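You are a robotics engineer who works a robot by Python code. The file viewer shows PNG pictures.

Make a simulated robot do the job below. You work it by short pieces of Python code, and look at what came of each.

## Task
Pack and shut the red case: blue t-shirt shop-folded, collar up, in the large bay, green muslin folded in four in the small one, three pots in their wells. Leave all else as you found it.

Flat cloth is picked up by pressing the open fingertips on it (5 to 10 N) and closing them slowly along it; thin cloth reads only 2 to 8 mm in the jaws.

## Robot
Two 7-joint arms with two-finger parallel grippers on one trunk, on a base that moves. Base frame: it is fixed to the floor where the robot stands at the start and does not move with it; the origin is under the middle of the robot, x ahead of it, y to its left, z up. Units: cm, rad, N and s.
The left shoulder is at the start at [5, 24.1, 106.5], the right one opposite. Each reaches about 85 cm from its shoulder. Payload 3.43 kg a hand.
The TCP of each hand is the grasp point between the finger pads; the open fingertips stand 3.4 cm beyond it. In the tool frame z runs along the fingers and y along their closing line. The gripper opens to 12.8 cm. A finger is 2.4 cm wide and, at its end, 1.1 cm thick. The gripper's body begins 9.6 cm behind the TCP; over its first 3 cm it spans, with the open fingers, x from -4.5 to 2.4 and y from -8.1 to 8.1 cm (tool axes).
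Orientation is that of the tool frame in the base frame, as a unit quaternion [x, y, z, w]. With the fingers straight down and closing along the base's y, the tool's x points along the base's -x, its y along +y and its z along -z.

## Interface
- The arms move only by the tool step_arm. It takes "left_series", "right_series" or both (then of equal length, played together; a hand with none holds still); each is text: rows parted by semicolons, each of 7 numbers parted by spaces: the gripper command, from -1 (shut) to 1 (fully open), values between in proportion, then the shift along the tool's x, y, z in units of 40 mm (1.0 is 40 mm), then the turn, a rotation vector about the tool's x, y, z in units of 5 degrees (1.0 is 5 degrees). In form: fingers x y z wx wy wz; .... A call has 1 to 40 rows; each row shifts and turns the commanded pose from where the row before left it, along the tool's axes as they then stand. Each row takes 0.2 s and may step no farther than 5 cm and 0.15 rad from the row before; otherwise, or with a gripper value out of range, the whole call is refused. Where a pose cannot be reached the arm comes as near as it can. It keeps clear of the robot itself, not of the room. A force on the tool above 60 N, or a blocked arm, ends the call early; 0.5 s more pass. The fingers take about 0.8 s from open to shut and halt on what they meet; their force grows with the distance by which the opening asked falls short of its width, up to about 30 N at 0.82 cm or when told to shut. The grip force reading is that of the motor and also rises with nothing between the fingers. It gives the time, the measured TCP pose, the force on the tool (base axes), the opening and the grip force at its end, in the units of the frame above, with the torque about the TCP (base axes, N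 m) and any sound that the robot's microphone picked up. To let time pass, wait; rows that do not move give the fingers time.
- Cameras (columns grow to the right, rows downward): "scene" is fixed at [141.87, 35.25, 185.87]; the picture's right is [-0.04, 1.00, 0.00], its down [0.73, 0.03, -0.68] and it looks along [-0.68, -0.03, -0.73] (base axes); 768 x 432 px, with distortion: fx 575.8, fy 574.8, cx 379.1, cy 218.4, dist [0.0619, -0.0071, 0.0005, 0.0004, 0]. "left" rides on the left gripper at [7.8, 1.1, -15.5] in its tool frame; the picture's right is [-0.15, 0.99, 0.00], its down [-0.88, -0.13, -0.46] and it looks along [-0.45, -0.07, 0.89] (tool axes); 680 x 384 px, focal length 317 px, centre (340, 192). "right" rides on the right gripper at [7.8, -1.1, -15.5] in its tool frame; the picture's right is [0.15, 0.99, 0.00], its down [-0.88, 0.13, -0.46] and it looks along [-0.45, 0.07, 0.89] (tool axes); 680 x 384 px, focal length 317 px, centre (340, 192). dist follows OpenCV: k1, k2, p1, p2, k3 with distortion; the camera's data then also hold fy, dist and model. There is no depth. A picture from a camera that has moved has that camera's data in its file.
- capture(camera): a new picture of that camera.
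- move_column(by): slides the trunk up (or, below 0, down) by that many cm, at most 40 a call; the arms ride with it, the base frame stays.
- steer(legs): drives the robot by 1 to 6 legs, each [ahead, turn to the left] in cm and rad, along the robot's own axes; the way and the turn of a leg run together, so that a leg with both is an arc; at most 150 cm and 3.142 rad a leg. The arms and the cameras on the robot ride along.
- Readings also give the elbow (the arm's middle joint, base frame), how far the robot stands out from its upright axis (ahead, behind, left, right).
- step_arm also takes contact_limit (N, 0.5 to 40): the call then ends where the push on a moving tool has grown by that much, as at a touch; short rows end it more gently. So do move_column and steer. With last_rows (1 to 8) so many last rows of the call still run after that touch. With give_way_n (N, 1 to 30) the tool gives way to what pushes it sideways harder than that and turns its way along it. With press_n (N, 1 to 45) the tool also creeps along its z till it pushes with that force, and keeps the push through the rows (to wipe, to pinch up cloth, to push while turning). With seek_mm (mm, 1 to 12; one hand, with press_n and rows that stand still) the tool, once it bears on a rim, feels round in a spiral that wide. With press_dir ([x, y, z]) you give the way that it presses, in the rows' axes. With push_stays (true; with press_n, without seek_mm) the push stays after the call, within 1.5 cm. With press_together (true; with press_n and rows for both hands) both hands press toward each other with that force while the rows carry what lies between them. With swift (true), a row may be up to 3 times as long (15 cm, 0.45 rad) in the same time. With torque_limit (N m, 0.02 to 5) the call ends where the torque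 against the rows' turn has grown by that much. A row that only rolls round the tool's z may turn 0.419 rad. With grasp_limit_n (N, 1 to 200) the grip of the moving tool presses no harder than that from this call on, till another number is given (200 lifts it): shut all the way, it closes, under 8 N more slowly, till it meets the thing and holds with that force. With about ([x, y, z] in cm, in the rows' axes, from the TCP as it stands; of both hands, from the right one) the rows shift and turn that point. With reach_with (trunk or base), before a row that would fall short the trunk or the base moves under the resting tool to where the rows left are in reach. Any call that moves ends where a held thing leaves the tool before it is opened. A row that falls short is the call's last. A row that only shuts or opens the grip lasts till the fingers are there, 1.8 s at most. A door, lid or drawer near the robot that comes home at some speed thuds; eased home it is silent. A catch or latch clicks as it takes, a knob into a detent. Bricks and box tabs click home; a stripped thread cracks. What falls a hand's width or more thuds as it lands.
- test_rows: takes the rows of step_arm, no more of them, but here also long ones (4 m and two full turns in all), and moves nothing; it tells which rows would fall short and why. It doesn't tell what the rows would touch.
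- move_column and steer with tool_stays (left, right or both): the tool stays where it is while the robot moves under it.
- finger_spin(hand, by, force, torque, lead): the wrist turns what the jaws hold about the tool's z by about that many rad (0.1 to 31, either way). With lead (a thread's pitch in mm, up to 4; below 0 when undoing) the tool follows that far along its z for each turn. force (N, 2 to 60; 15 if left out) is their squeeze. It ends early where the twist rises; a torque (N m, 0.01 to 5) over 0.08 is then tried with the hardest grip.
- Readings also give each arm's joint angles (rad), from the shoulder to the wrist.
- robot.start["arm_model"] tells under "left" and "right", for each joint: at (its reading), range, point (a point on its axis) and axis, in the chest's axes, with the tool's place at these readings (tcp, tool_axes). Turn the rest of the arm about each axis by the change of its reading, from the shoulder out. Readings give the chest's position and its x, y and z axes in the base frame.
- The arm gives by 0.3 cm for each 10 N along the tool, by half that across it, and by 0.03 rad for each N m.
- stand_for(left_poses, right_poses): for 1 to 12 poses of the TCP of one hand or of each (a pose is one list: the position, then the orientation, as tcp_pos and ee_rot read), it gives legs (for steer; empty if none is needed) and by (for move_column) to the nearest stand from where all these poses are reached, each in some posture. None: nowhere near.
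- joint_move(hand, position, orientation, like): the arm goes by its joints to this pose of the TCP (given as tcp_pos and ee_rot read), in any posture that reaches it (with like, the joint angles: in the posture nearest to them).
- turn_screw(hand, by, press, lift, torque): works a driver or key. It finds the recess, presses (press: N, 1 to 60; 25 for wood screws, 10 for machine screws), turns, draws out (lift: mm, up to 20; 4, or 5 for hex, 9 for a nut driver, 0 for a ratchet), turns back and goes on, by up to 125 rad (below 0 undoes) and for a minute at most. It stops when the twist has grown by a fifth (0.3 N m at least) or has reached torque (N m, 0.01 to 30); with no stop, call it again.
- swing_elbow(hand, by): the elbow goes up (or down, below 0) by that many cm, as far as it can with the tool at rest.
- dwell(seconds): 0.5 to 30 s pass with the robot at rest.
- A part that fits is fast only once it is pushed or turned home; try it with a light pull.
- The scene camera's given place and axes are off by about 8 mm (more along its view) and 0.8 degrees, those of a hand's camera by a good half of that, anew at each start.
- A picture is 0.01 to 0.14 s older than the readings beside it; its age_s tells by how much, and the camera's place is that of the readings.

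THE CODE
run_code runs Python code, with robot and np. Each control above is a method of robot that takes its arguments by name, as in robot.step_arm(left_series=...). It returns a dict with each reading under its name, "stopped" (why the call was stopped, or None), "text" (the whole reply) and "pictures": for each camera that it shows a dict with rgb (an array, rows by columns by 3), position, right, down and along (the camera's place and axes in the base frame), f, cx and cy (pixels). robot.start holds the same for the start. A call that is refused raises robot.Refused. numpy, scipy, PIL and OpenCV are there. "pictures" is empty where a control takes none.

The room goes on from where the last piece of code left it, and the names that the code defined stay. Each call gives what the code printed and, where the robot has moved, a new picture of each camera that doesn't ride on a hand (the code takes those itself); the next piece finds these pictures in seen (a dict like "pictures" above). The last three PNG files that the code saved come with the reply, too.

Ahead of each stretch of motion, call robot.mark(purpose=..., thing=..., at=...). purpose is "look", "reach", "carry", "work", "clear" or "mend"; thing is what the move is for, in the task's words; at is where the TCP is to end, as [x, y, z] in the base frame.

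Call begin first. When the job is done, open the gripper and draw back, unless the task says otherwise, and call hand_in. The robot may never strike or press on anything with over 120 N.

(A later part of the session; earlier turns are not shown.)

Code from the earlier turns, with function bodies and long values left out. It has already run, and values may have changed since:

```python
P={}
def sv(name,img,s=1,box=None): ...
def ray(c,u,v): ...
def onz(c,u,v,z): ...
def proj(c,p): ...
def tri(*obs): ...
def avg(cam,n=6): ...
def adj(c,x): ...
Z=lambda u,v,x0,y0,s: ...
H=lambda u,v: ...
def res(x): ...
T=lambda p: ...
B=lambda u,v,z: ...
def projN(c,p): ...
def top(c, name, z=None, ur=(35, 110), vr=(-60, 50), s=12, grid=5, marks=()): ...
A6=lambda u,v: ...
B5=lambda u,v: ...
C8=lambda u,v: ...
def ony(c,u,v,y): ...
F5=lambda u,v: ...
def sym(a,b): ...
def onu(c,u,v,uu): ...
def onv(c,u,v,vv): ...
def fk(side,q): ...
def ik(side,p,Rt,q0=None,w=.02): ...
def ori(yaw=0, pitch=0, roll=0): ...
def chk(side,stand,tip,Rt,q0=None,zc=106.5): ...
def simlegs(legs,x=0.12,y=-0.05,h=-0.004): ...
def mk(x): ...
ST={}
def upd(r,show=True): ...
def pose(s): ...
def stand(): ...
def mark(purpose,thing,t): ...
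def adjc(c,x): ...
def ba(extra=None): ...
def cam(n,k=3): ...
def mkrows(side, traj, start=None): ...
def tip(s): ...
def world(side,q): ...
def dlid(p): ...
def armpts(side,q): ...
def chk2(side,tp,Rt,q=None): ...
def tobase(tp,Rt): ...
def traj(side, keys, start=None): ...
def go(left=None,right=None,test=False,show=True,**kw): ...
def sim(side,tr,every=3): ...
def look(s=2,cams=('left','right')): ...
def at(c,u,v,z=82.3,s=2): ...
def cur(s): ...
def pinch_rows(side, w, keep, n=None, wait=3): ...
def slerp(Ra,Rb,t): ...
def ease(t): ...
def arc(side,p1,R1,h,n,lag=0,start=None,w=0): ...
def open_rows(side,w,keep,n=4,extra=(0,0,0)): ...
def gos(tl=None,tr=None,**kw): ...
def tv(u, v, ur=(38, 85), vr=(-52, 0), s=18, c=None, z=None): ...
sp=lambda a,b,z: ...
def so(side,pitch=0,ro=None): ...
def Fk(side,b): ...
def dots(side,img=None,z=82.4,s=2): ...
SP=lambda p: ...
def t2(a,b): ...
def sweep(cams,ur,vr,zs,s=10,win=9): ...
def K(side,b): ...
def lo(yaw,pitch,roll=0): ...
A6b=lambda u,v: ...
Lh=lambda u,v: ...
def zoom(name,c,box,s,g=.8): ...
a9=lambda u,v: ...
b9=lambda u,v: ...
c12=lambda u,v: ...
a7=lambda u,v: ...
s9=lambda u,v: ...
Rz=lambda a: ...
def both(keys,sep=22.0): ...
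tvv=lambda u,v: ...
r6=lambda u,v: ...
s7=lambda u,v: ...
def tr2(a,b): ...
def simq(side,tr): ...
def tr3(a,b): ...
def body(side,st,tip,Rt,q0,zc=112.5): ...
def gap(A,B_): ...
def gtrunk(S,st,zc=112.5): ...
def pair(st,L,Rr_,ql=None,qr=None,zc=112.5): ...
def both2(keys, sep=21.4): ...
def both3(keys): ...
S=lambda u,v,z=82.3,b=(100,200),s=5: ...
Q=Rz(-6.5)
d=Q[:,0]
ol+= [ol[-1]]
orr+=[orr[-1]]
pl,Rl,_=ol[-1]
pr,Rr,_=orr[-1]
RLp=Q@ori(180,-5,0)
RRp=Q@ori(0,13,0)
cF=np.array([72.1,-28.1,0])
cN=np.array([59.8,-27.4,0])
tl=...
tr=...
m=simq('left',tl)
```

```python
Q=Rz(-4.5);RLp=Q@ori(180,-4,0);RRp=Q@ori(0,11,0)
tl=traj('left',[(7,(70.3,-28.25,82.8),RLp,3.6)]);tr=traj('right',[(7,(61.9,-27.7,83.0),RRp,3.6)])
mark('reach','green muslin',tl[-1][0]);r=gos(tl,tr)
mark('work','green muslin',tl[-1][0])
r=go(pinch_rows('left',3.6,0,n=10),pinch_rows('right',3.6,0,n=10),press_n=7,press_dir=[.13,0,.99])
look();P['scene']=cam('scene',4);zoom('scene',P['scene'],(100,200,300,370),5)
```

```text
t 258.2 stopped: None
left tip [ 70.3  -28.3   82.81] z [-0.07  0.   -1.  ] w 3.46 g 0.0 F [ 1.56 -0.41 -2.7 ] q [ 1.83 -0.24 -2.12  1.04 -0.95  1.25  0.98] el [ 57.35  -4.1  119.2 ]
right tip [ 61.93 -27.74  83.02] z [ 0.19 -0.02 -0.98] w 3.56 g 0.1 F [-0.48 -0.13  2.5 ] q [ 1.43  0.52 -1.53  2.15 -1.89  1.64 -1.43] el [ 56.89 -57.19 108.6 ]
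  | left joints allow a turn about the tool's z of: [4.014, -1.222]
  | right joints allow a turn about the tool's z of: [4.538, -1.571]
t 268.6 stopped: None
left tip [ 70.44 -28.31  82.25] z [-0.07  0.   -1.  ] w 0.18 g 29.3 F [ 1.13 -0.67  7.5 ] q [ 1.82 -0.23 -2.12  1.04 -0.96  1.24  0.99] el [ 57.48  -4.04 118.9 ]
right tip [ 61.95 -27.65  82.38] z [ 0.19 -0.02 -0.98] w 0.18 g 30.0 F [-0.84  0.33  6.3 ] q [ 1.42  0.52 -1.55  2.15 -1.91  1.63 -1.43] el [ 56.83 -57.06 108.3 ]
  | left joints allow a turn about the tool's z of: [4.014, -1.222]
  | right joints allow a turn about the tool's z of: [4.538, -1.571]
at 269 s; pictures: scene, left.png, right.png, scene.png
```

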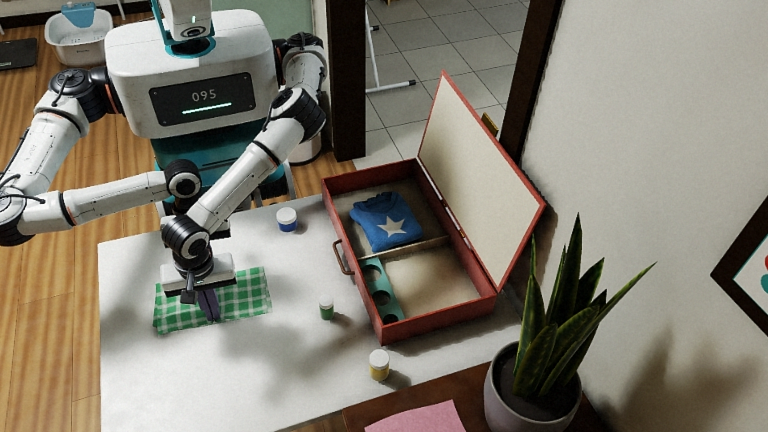

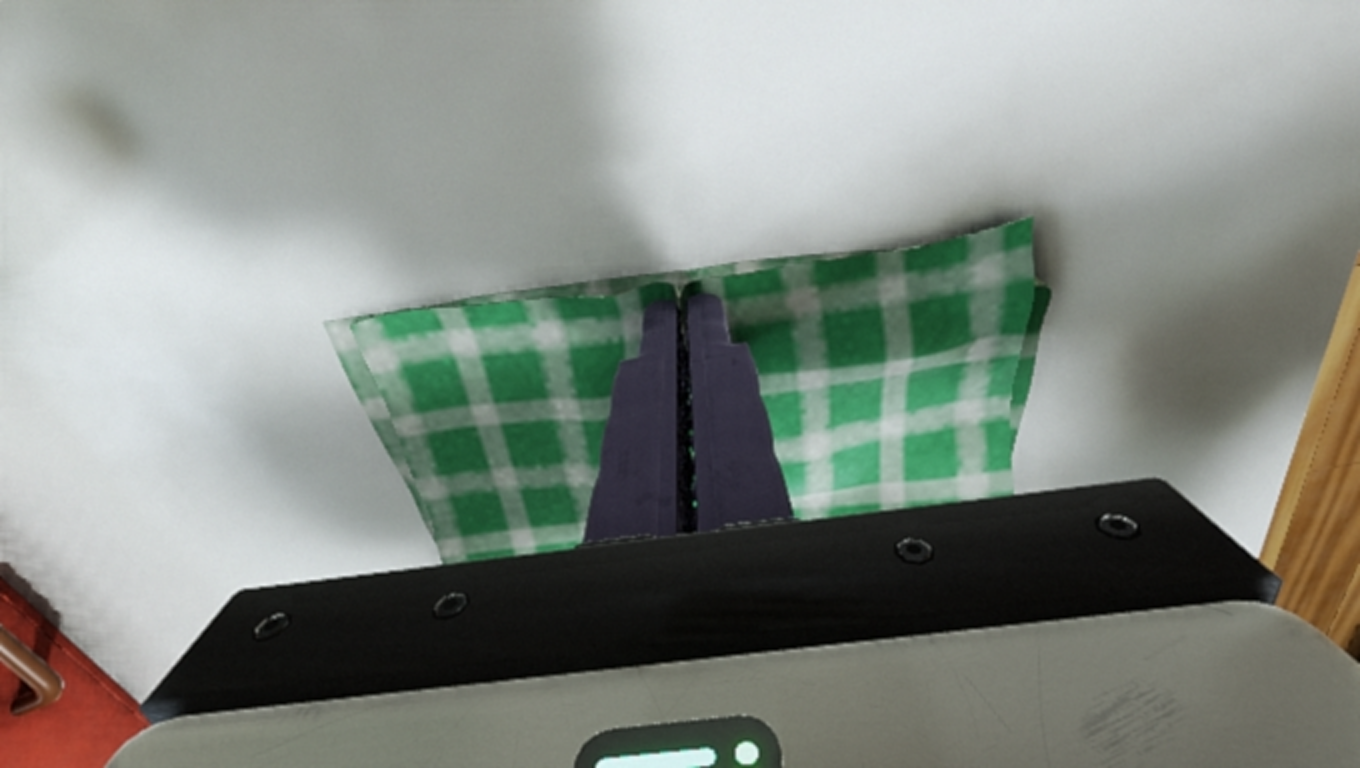

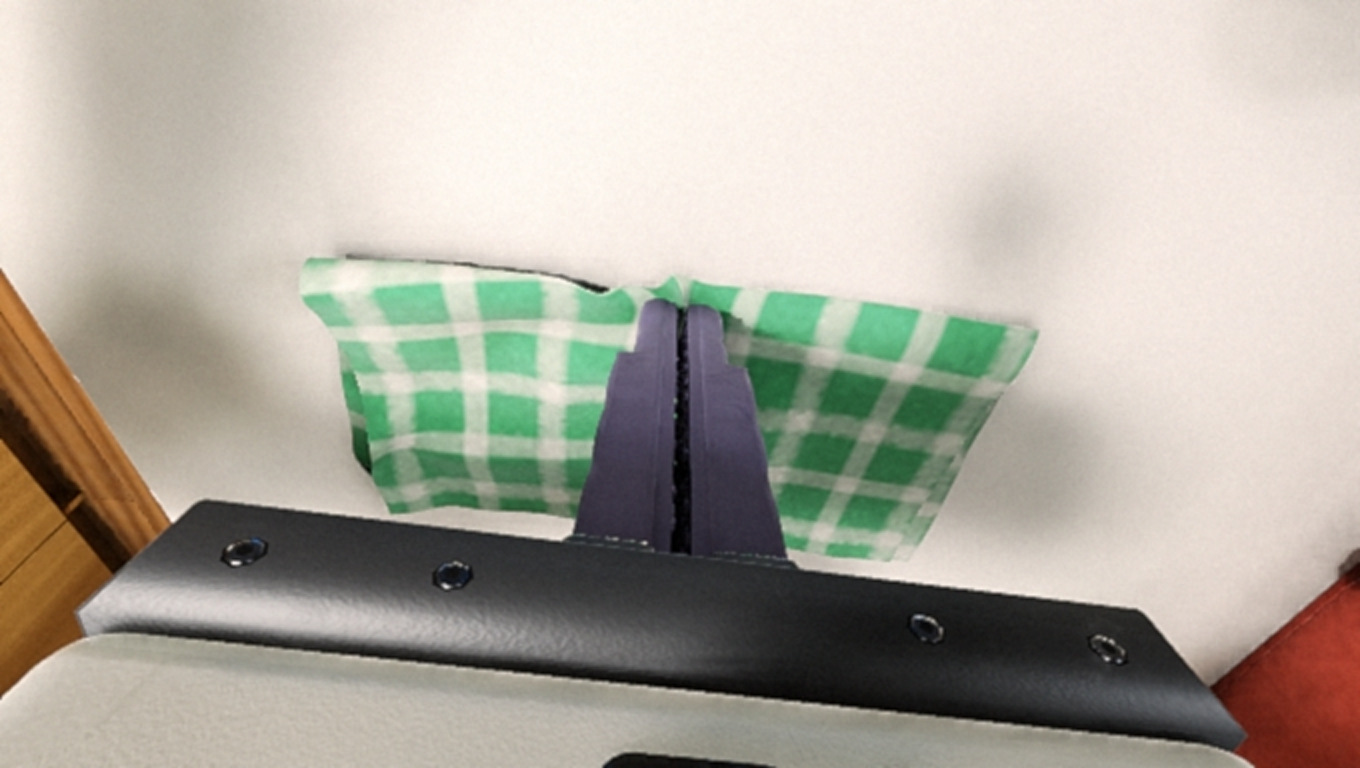

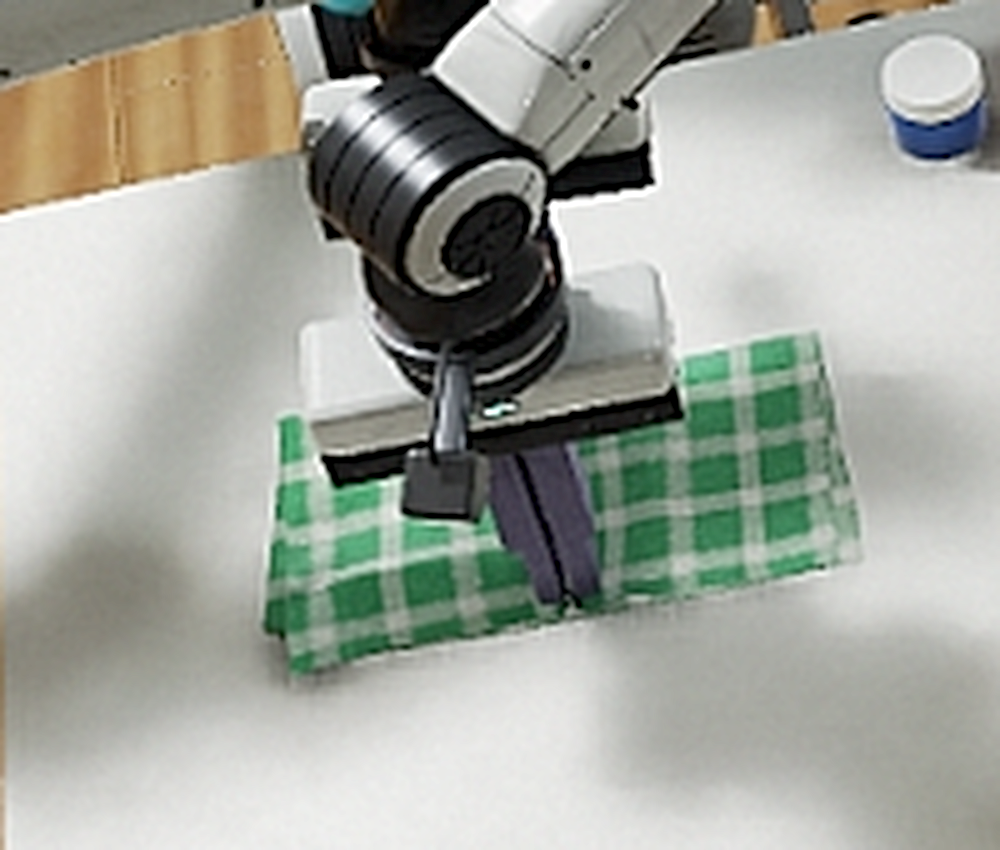

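```python
P['left']=cam('left',6);P['right']=cam('right',6)
zoom('leftz',P['left'],(280,110,410,190),9,.6);zoom('rightz',P['right'],(270,110,410,190),9,1.2);zoom('scenez',P['scene'],(185,300,245,335),16)
print(at('left',324,322,82.3),at('left',352,322,82.5),at('left',1050,290,82.5),at('left',1033,285,82.8))
```

```text
[ 73.34 -16.86  82.3 ] [ 73.19 -17.88  82.5 ] [ 69.03 -40.19  82.5 ] [ 69.5  -39.48  82.8 ]
at 269 s; pictures: leftz.png, rightz.png, scenez.png
```

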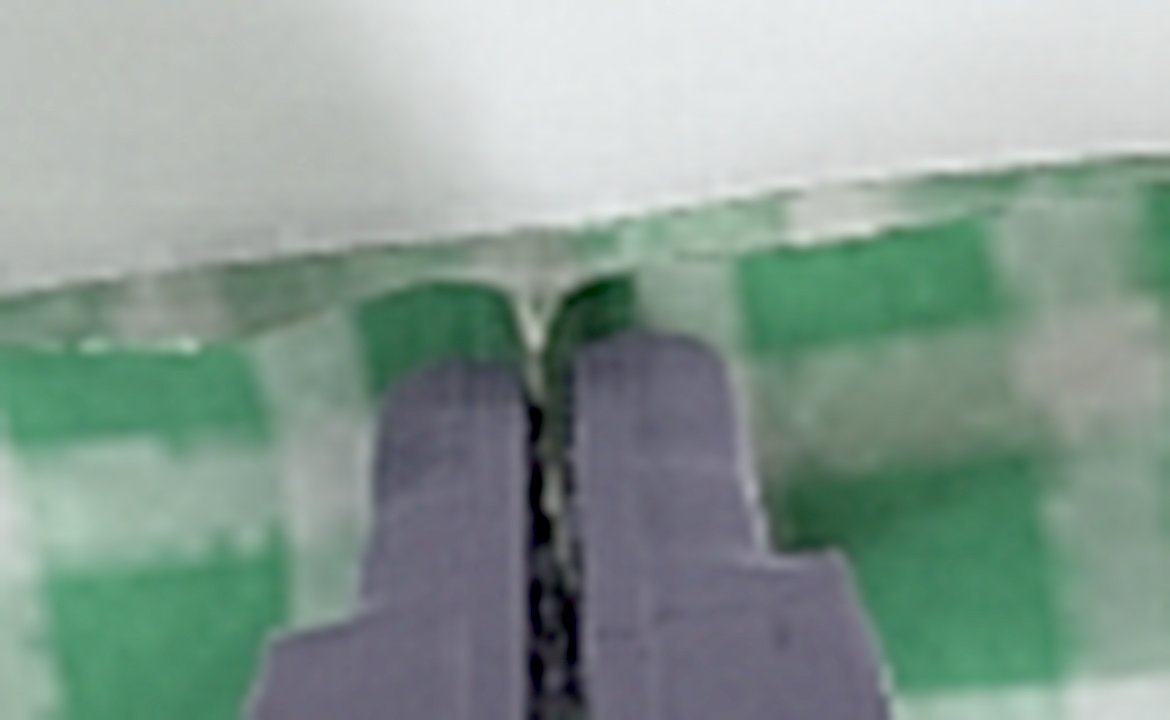

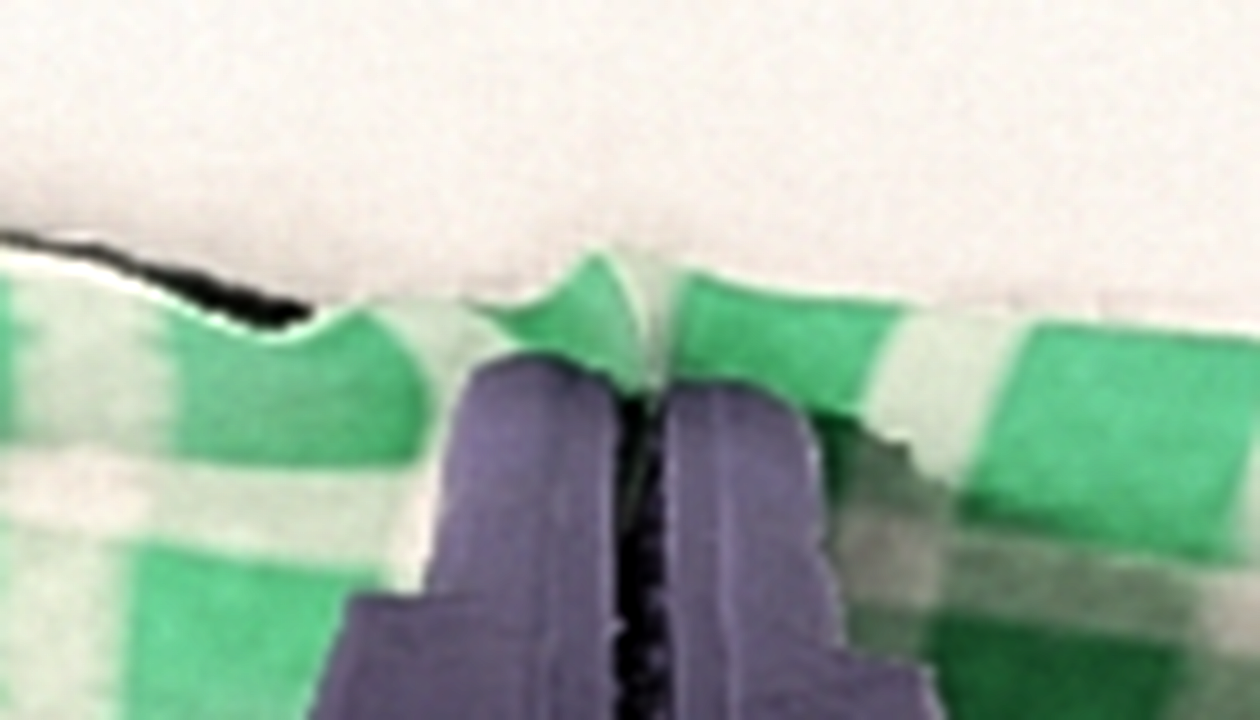

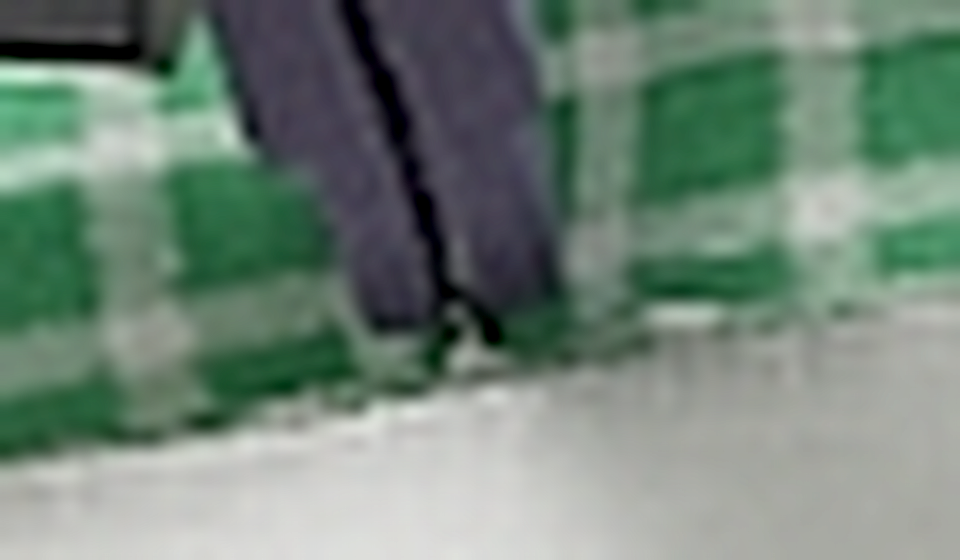

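```python
pl,Rl=cur('left');pr,Rr=cur('right')
tl=[(pl,Rl,w) for w in(.8,1.5,2.2,2.9,3.5,3.5,3.5)]+traj('left',[(3,pl+[0,0,1.6],Rl,4.5),(8,pl+[0,0,3.2],Rl,6.4)],start=(pl,Rl,3.5))
tr=[(pr,Rr,0)]*8+traj('right',[(7,pr+[0,0,3.0],Rr,0)],start=(pr,Rr,0))
mark('mend','green muslin',tl[-1][0]);r=gos(tl,tr)
look();P['scene']=cam('scene',4);zoom('scene',P['scene'],(135,250,285,350),7)
```

```text
t 273.9 stopped: None
left tip [ 70.35 -28.23  84.95] z [-0.07  0.   -1.  ] w 6.37 g 0.1 F [ 1.56 -0.94 -3.3 ] q [ 1.87 -0.22 -2.09  1.06 -0.94  1.28  0.99] el [ 57.22  -3.61 120.4 ]
right tip [ 61.96 -27.71  85.11] z [ 0.19 -0.02 -0.98] w 0.18 g 30.1 F [-1.51  1.35  0.2 ] q [ 1.46  0.52 -1.5   2.15 -1.83  1.68 -1.43] el [ 57.05 -57.04 109.7 ]
  | left joints allow a turn about the tool's z of: [4.014, -1.396]
  | right joints allow a turn about the tool's z of: [4.538, -1.571]
at 274 s; pictures: scene, left.png, right.png, scene.png
```

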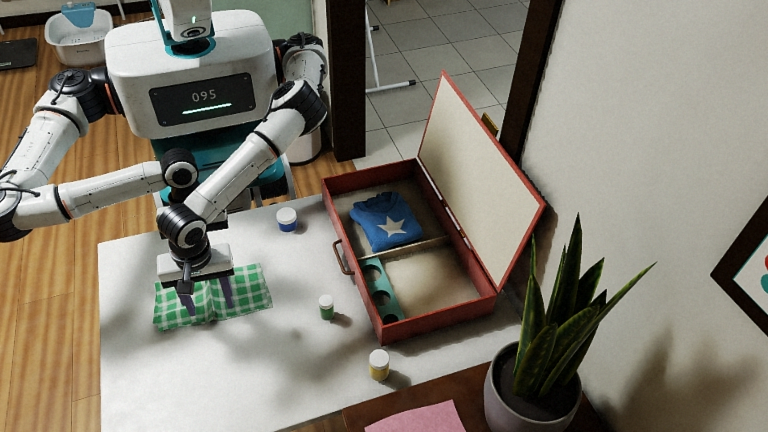

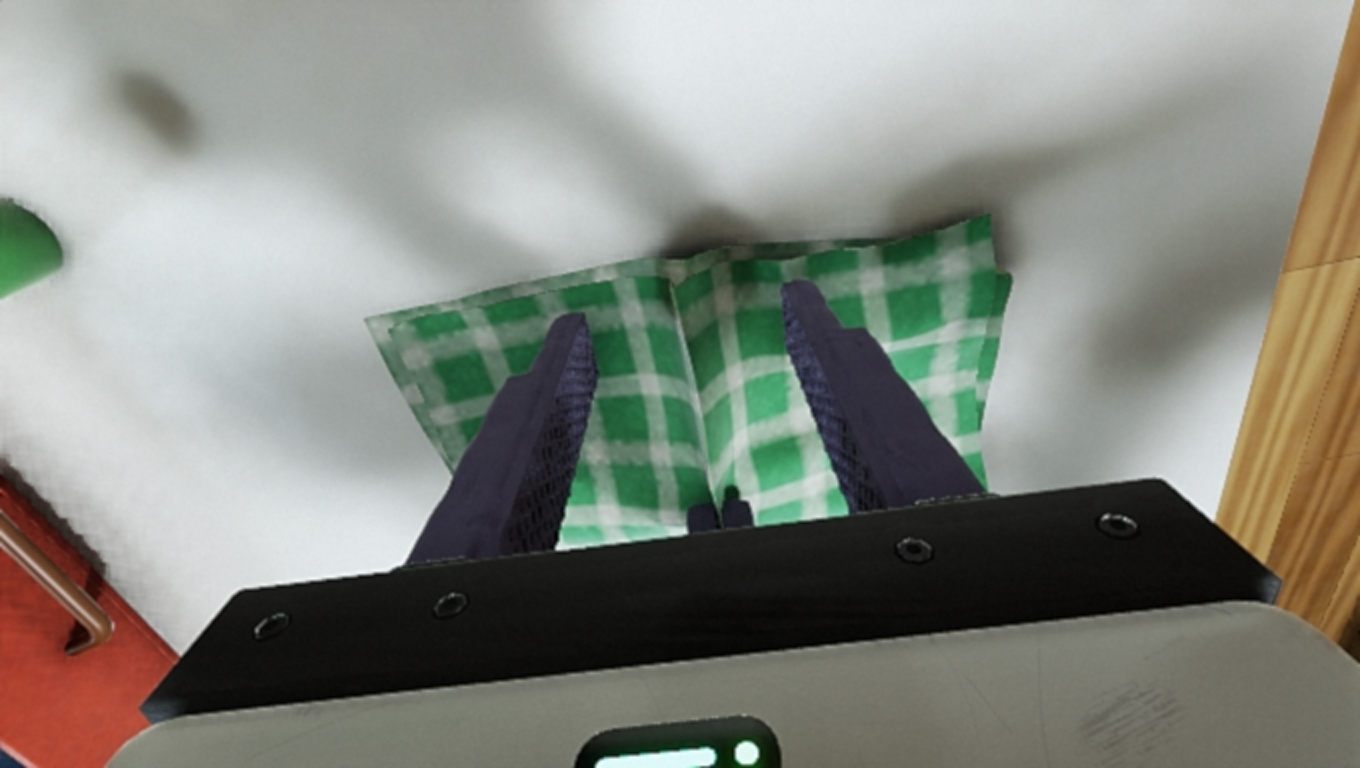

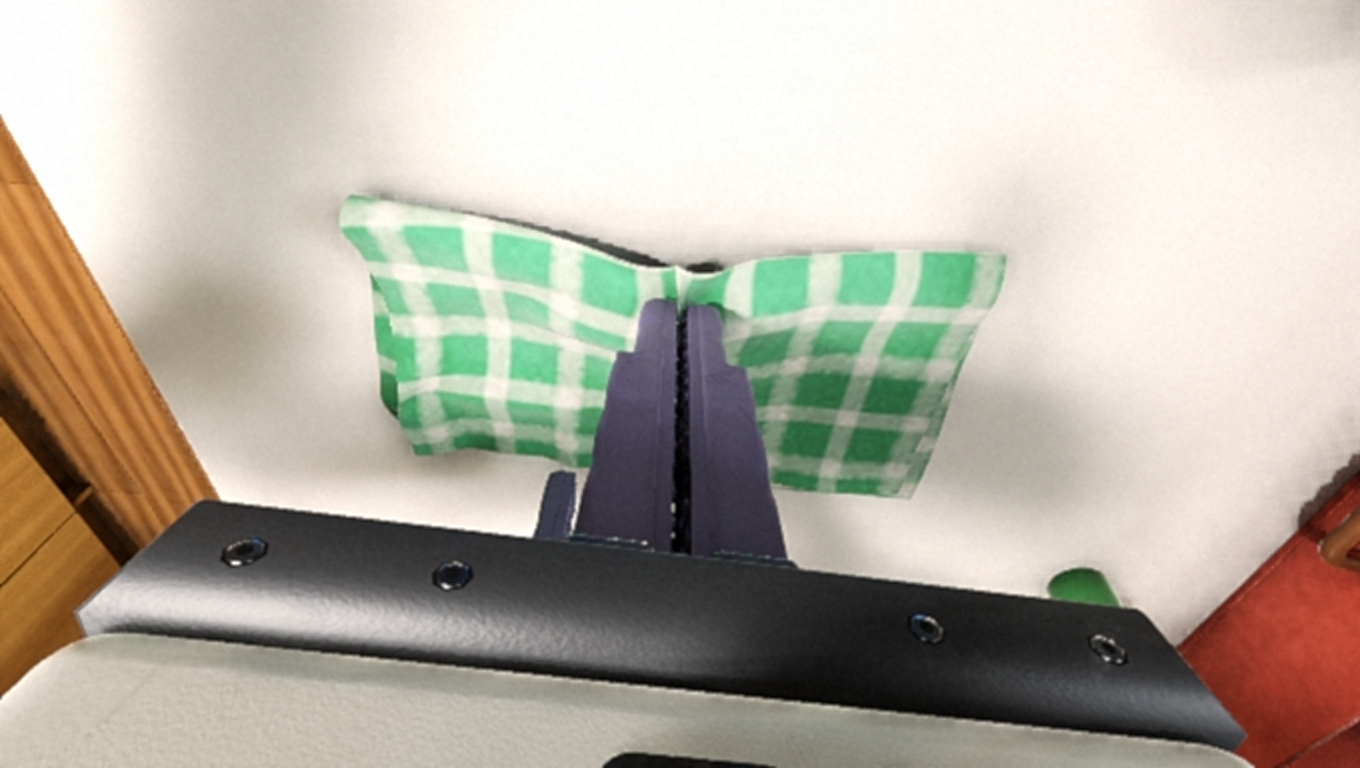

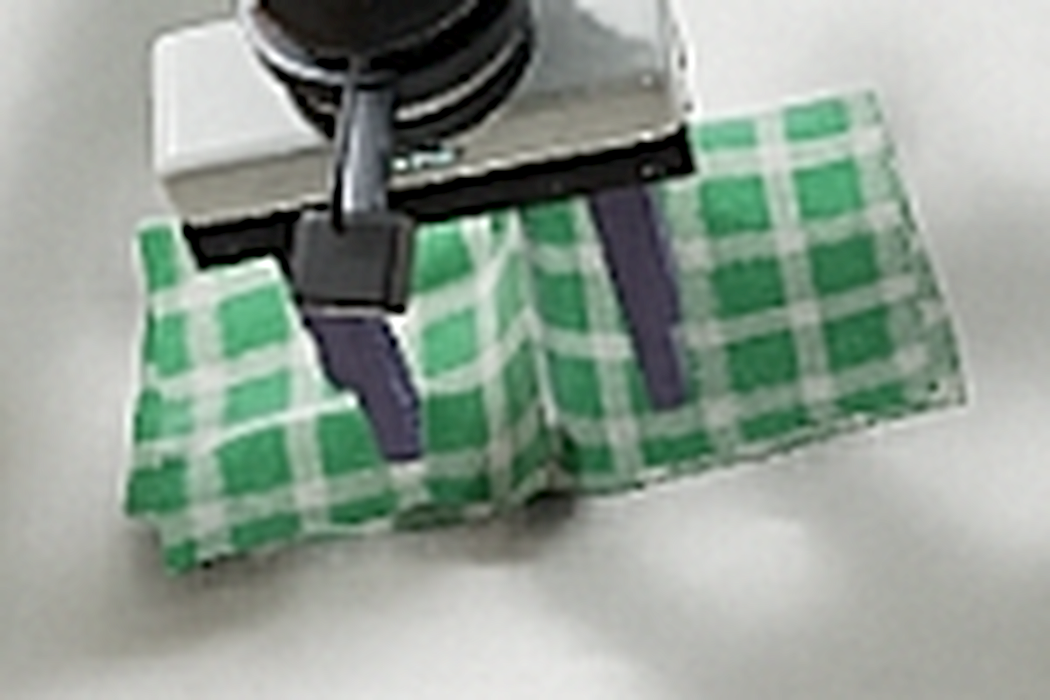

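```python
P['left']=cam('left',6)
zoom('leftz',P['left'],(270,90,420,190),8,.6);zoom('scenez',P['scene'],(185,300,245,335),16)
print(at('left',365,318,82.3),at('left',1012,277,82.5),at('left',675,258,83),at('left',670,280,83.8))
```

```text
[ 72.18 -16.48  82.3 ] [ 68.33 -40.15  82.5 ] [ 72.03 -28.38  83.  ] [ 71.59 -28.09  83.8 ]
at 274 s; pictures: leftz.png, scenez.png
```

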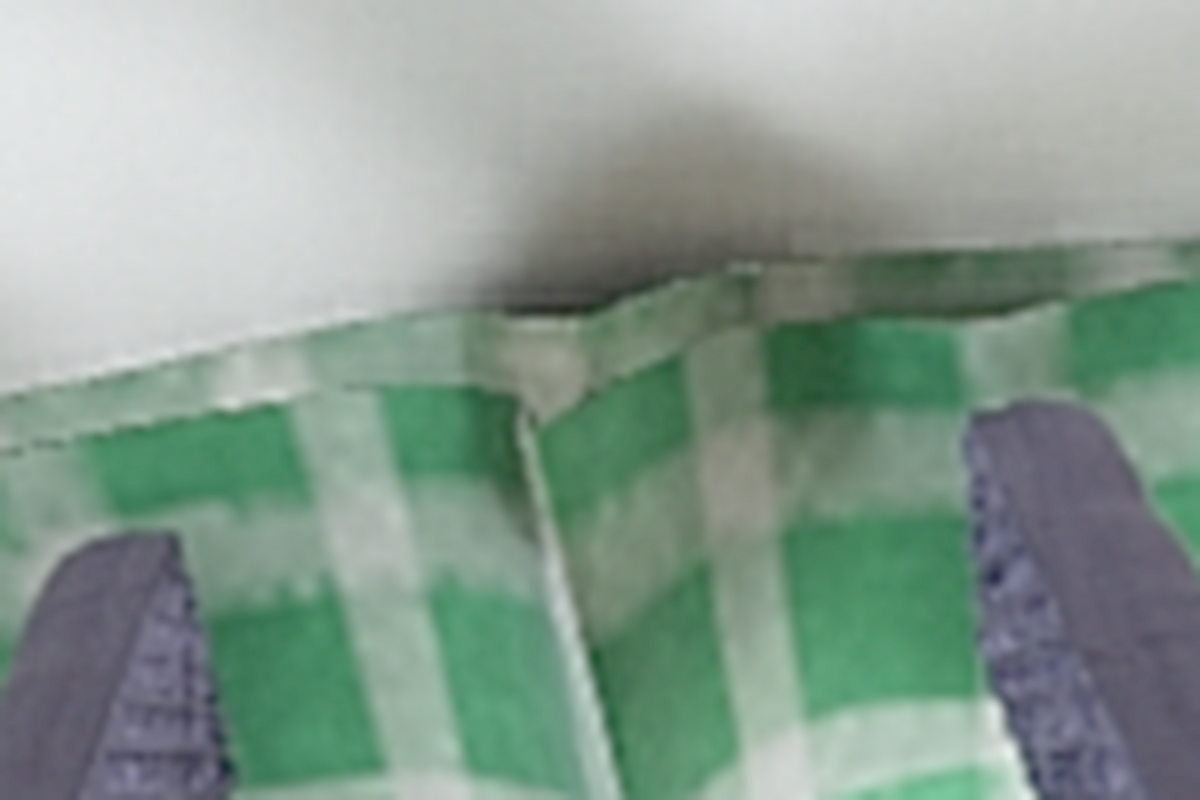

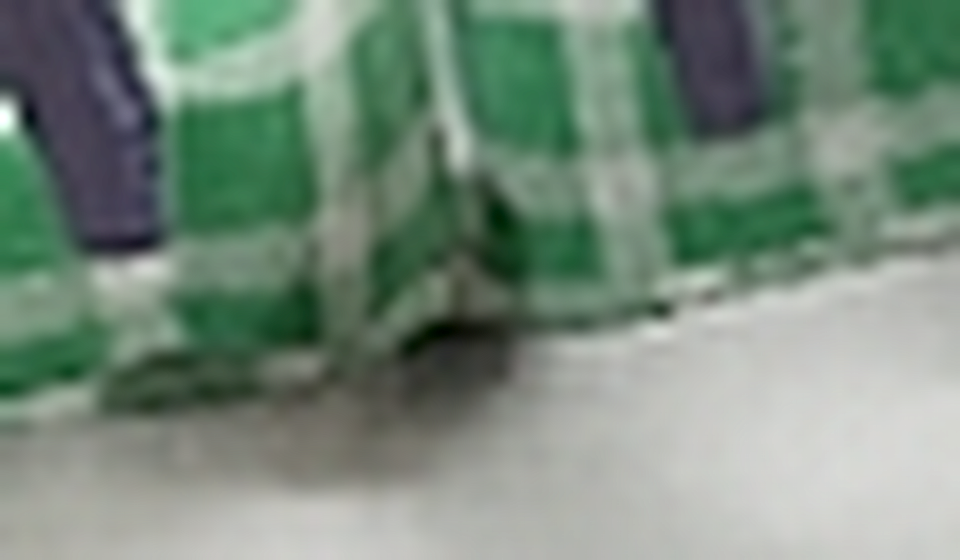

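```python
pl,Rl=cur('left');pr,Rr=cur('right')
tl=traj('left',[(4,(70.1,-28.4,82.8),Rl,6.4)]);tr=traj('right',[(4,pr+[0,0,-.5],Rr,0)])
mark('mend','green muslin',tl[-1][0]);r=gos(tl,tr)
r=go(pinch_rows('left',6.4,0,n=14),None,press_n=9,press_dir=[.07,0,1])
look();P['scene']=cam('scene',4);zoom('scene',P['scene'],(135,250,285,350),7);zoom('leftz',P['left'],(280,110,410,190),9,.6)
```

```text
t 275.2 stopped: None
left tip [ 70.08 -28.48  82.83] z [-0.07  0.   -1.  ] w 6.37 g 0.1 F [ 0.39 -0.37 -0.2 ] q [ 1.83 -0.23 -2.11  1.06 -0.96  1.24  1.  ] el [ 57.39  -4.   119.3 ]
right tip [ 61.97 -27.7   84.61] z [ 0.19 -0.02 -0.98] w 0.18 g 29.8 F [-1.88  1.5   3.6 ] q [ 1.45  0.52 -1.51  2.15 -1.84  1.67 -1.43] el [ 57.02 -57.13 109.4 ]
  | left joints allow a turn about the tool's z of: [4.014, -1.222]
  | right joints allow a turn about the tool's z of: [4.538, -1.571]
t 284.4 stopped: None
left tip [ 70.22 -28.43  82.24] z [-0.06  0.   -1.  ] w 0.34 g 7.7 F [ 1.41  1.92 10.4 ] q [ 1.82 -0.23 -2.11  1.06 -0.97  1.24  1.  ] el [ 57.52  -3.95 118.9 ]
right tip [ 61.93 -27.69  84.64] z [ 0.19 -0.02 -0.98] w 0.18 g 29.8 F [-2.25  1.11  3.3 ] q [ 1.45  0.52 -1.51  2.15 -1.84  1.67 -1.43] el [ 57.02 -57.13 109.4 ]
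  | left joints allow a turn about the tool's z of: [4.014, -1.222]
at 284 s; pictures: scene, right.png, scene.png, leftz.png
```

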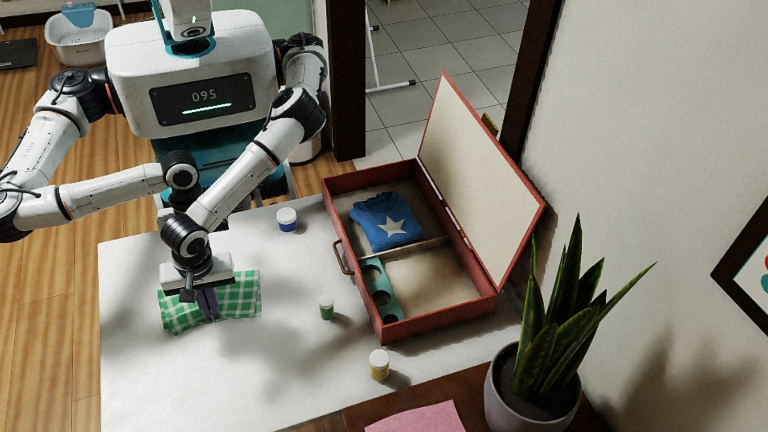

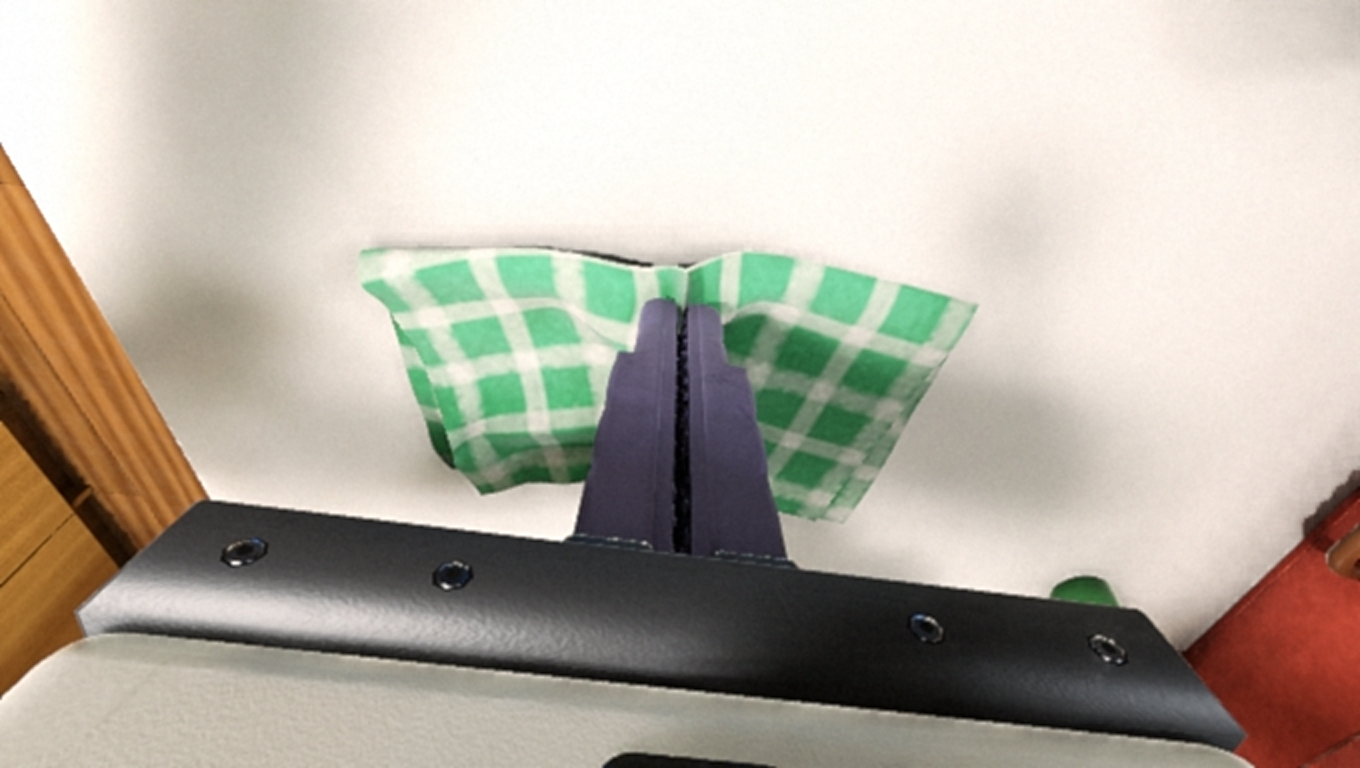

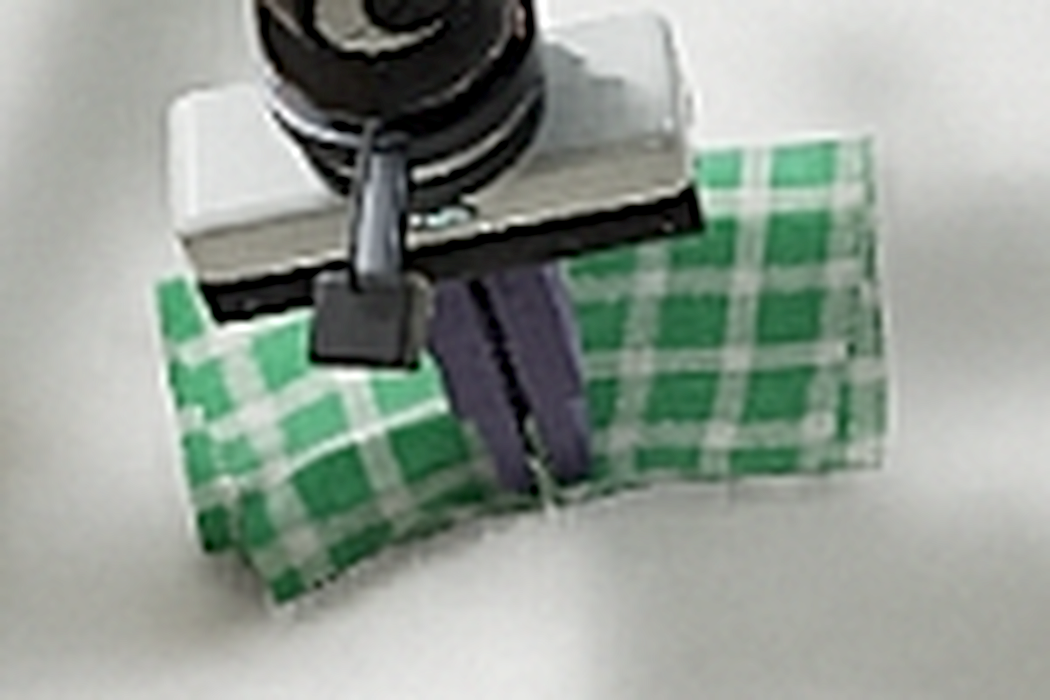

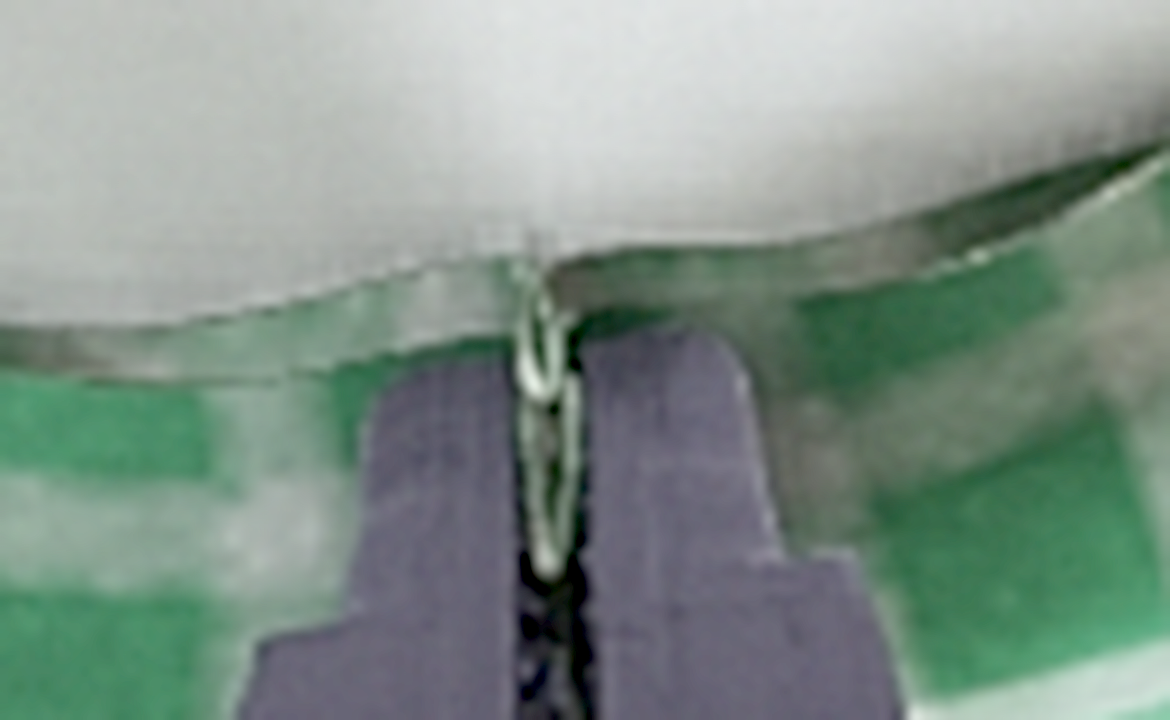

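```python
pl,Rl=cur('left');pr,Rr=cur('right')
tl=[(pl,Rl,0)]*2+traj('left',[(3,pl+[0,0,1.6],Rl,0),(16,(70.5,-26.4,96.5),Rl,0)],start=(pl,Rl,0))
tr=[(pr,Rr,0)]*2+traj('right',[(3,pr+[0,0,.8],Rr,0),(16,(62.2,-25.7,98.1),Rr,0)],start=(pr,Rr,0))
mark('work','green muslin',tl[-1][0]);r=gos(tl,tr)
look();P['scene']=cam('scene',4);zoom('scene',P['scene'],(135,200,285,330),7)
print({k:v for k,v in ST.items() if 'stand' in k})
```

```text
t 288.4 stopped: None
left tip [ 70.56 -26.45  96.15] z [-0.07  0.   -1.  ] w 0.34 g 7.0 F [ 0.02 -0.22 -3.8 ] q [ 2.04 -0.14 -1.97  1.05 -0.87  1.48  0.95] el [ 55.79  -1.54 125.7 ]
right tip [ 62.28 -25.77  98.05] z [ 0.19 -0.02 -0.98] w 0.18 g 30.2 F [-0.76  1.6  -1.  ] q [ 1.8   0.44 -1.4   2.02 -1.45  1.75 -1.45] el [ 57.27 -54.86 119.6 ]
  | left joints allow a turn about the tool's z of: [4.014, -1.92]
  | right joints allow a turn about the tool's z of: [4.538, -1.571]
{'stands out': [58.0, 28.0, 30.0, 41.0]}
at 289 s; pictures: scene, left.png, right.png, scene.png
```

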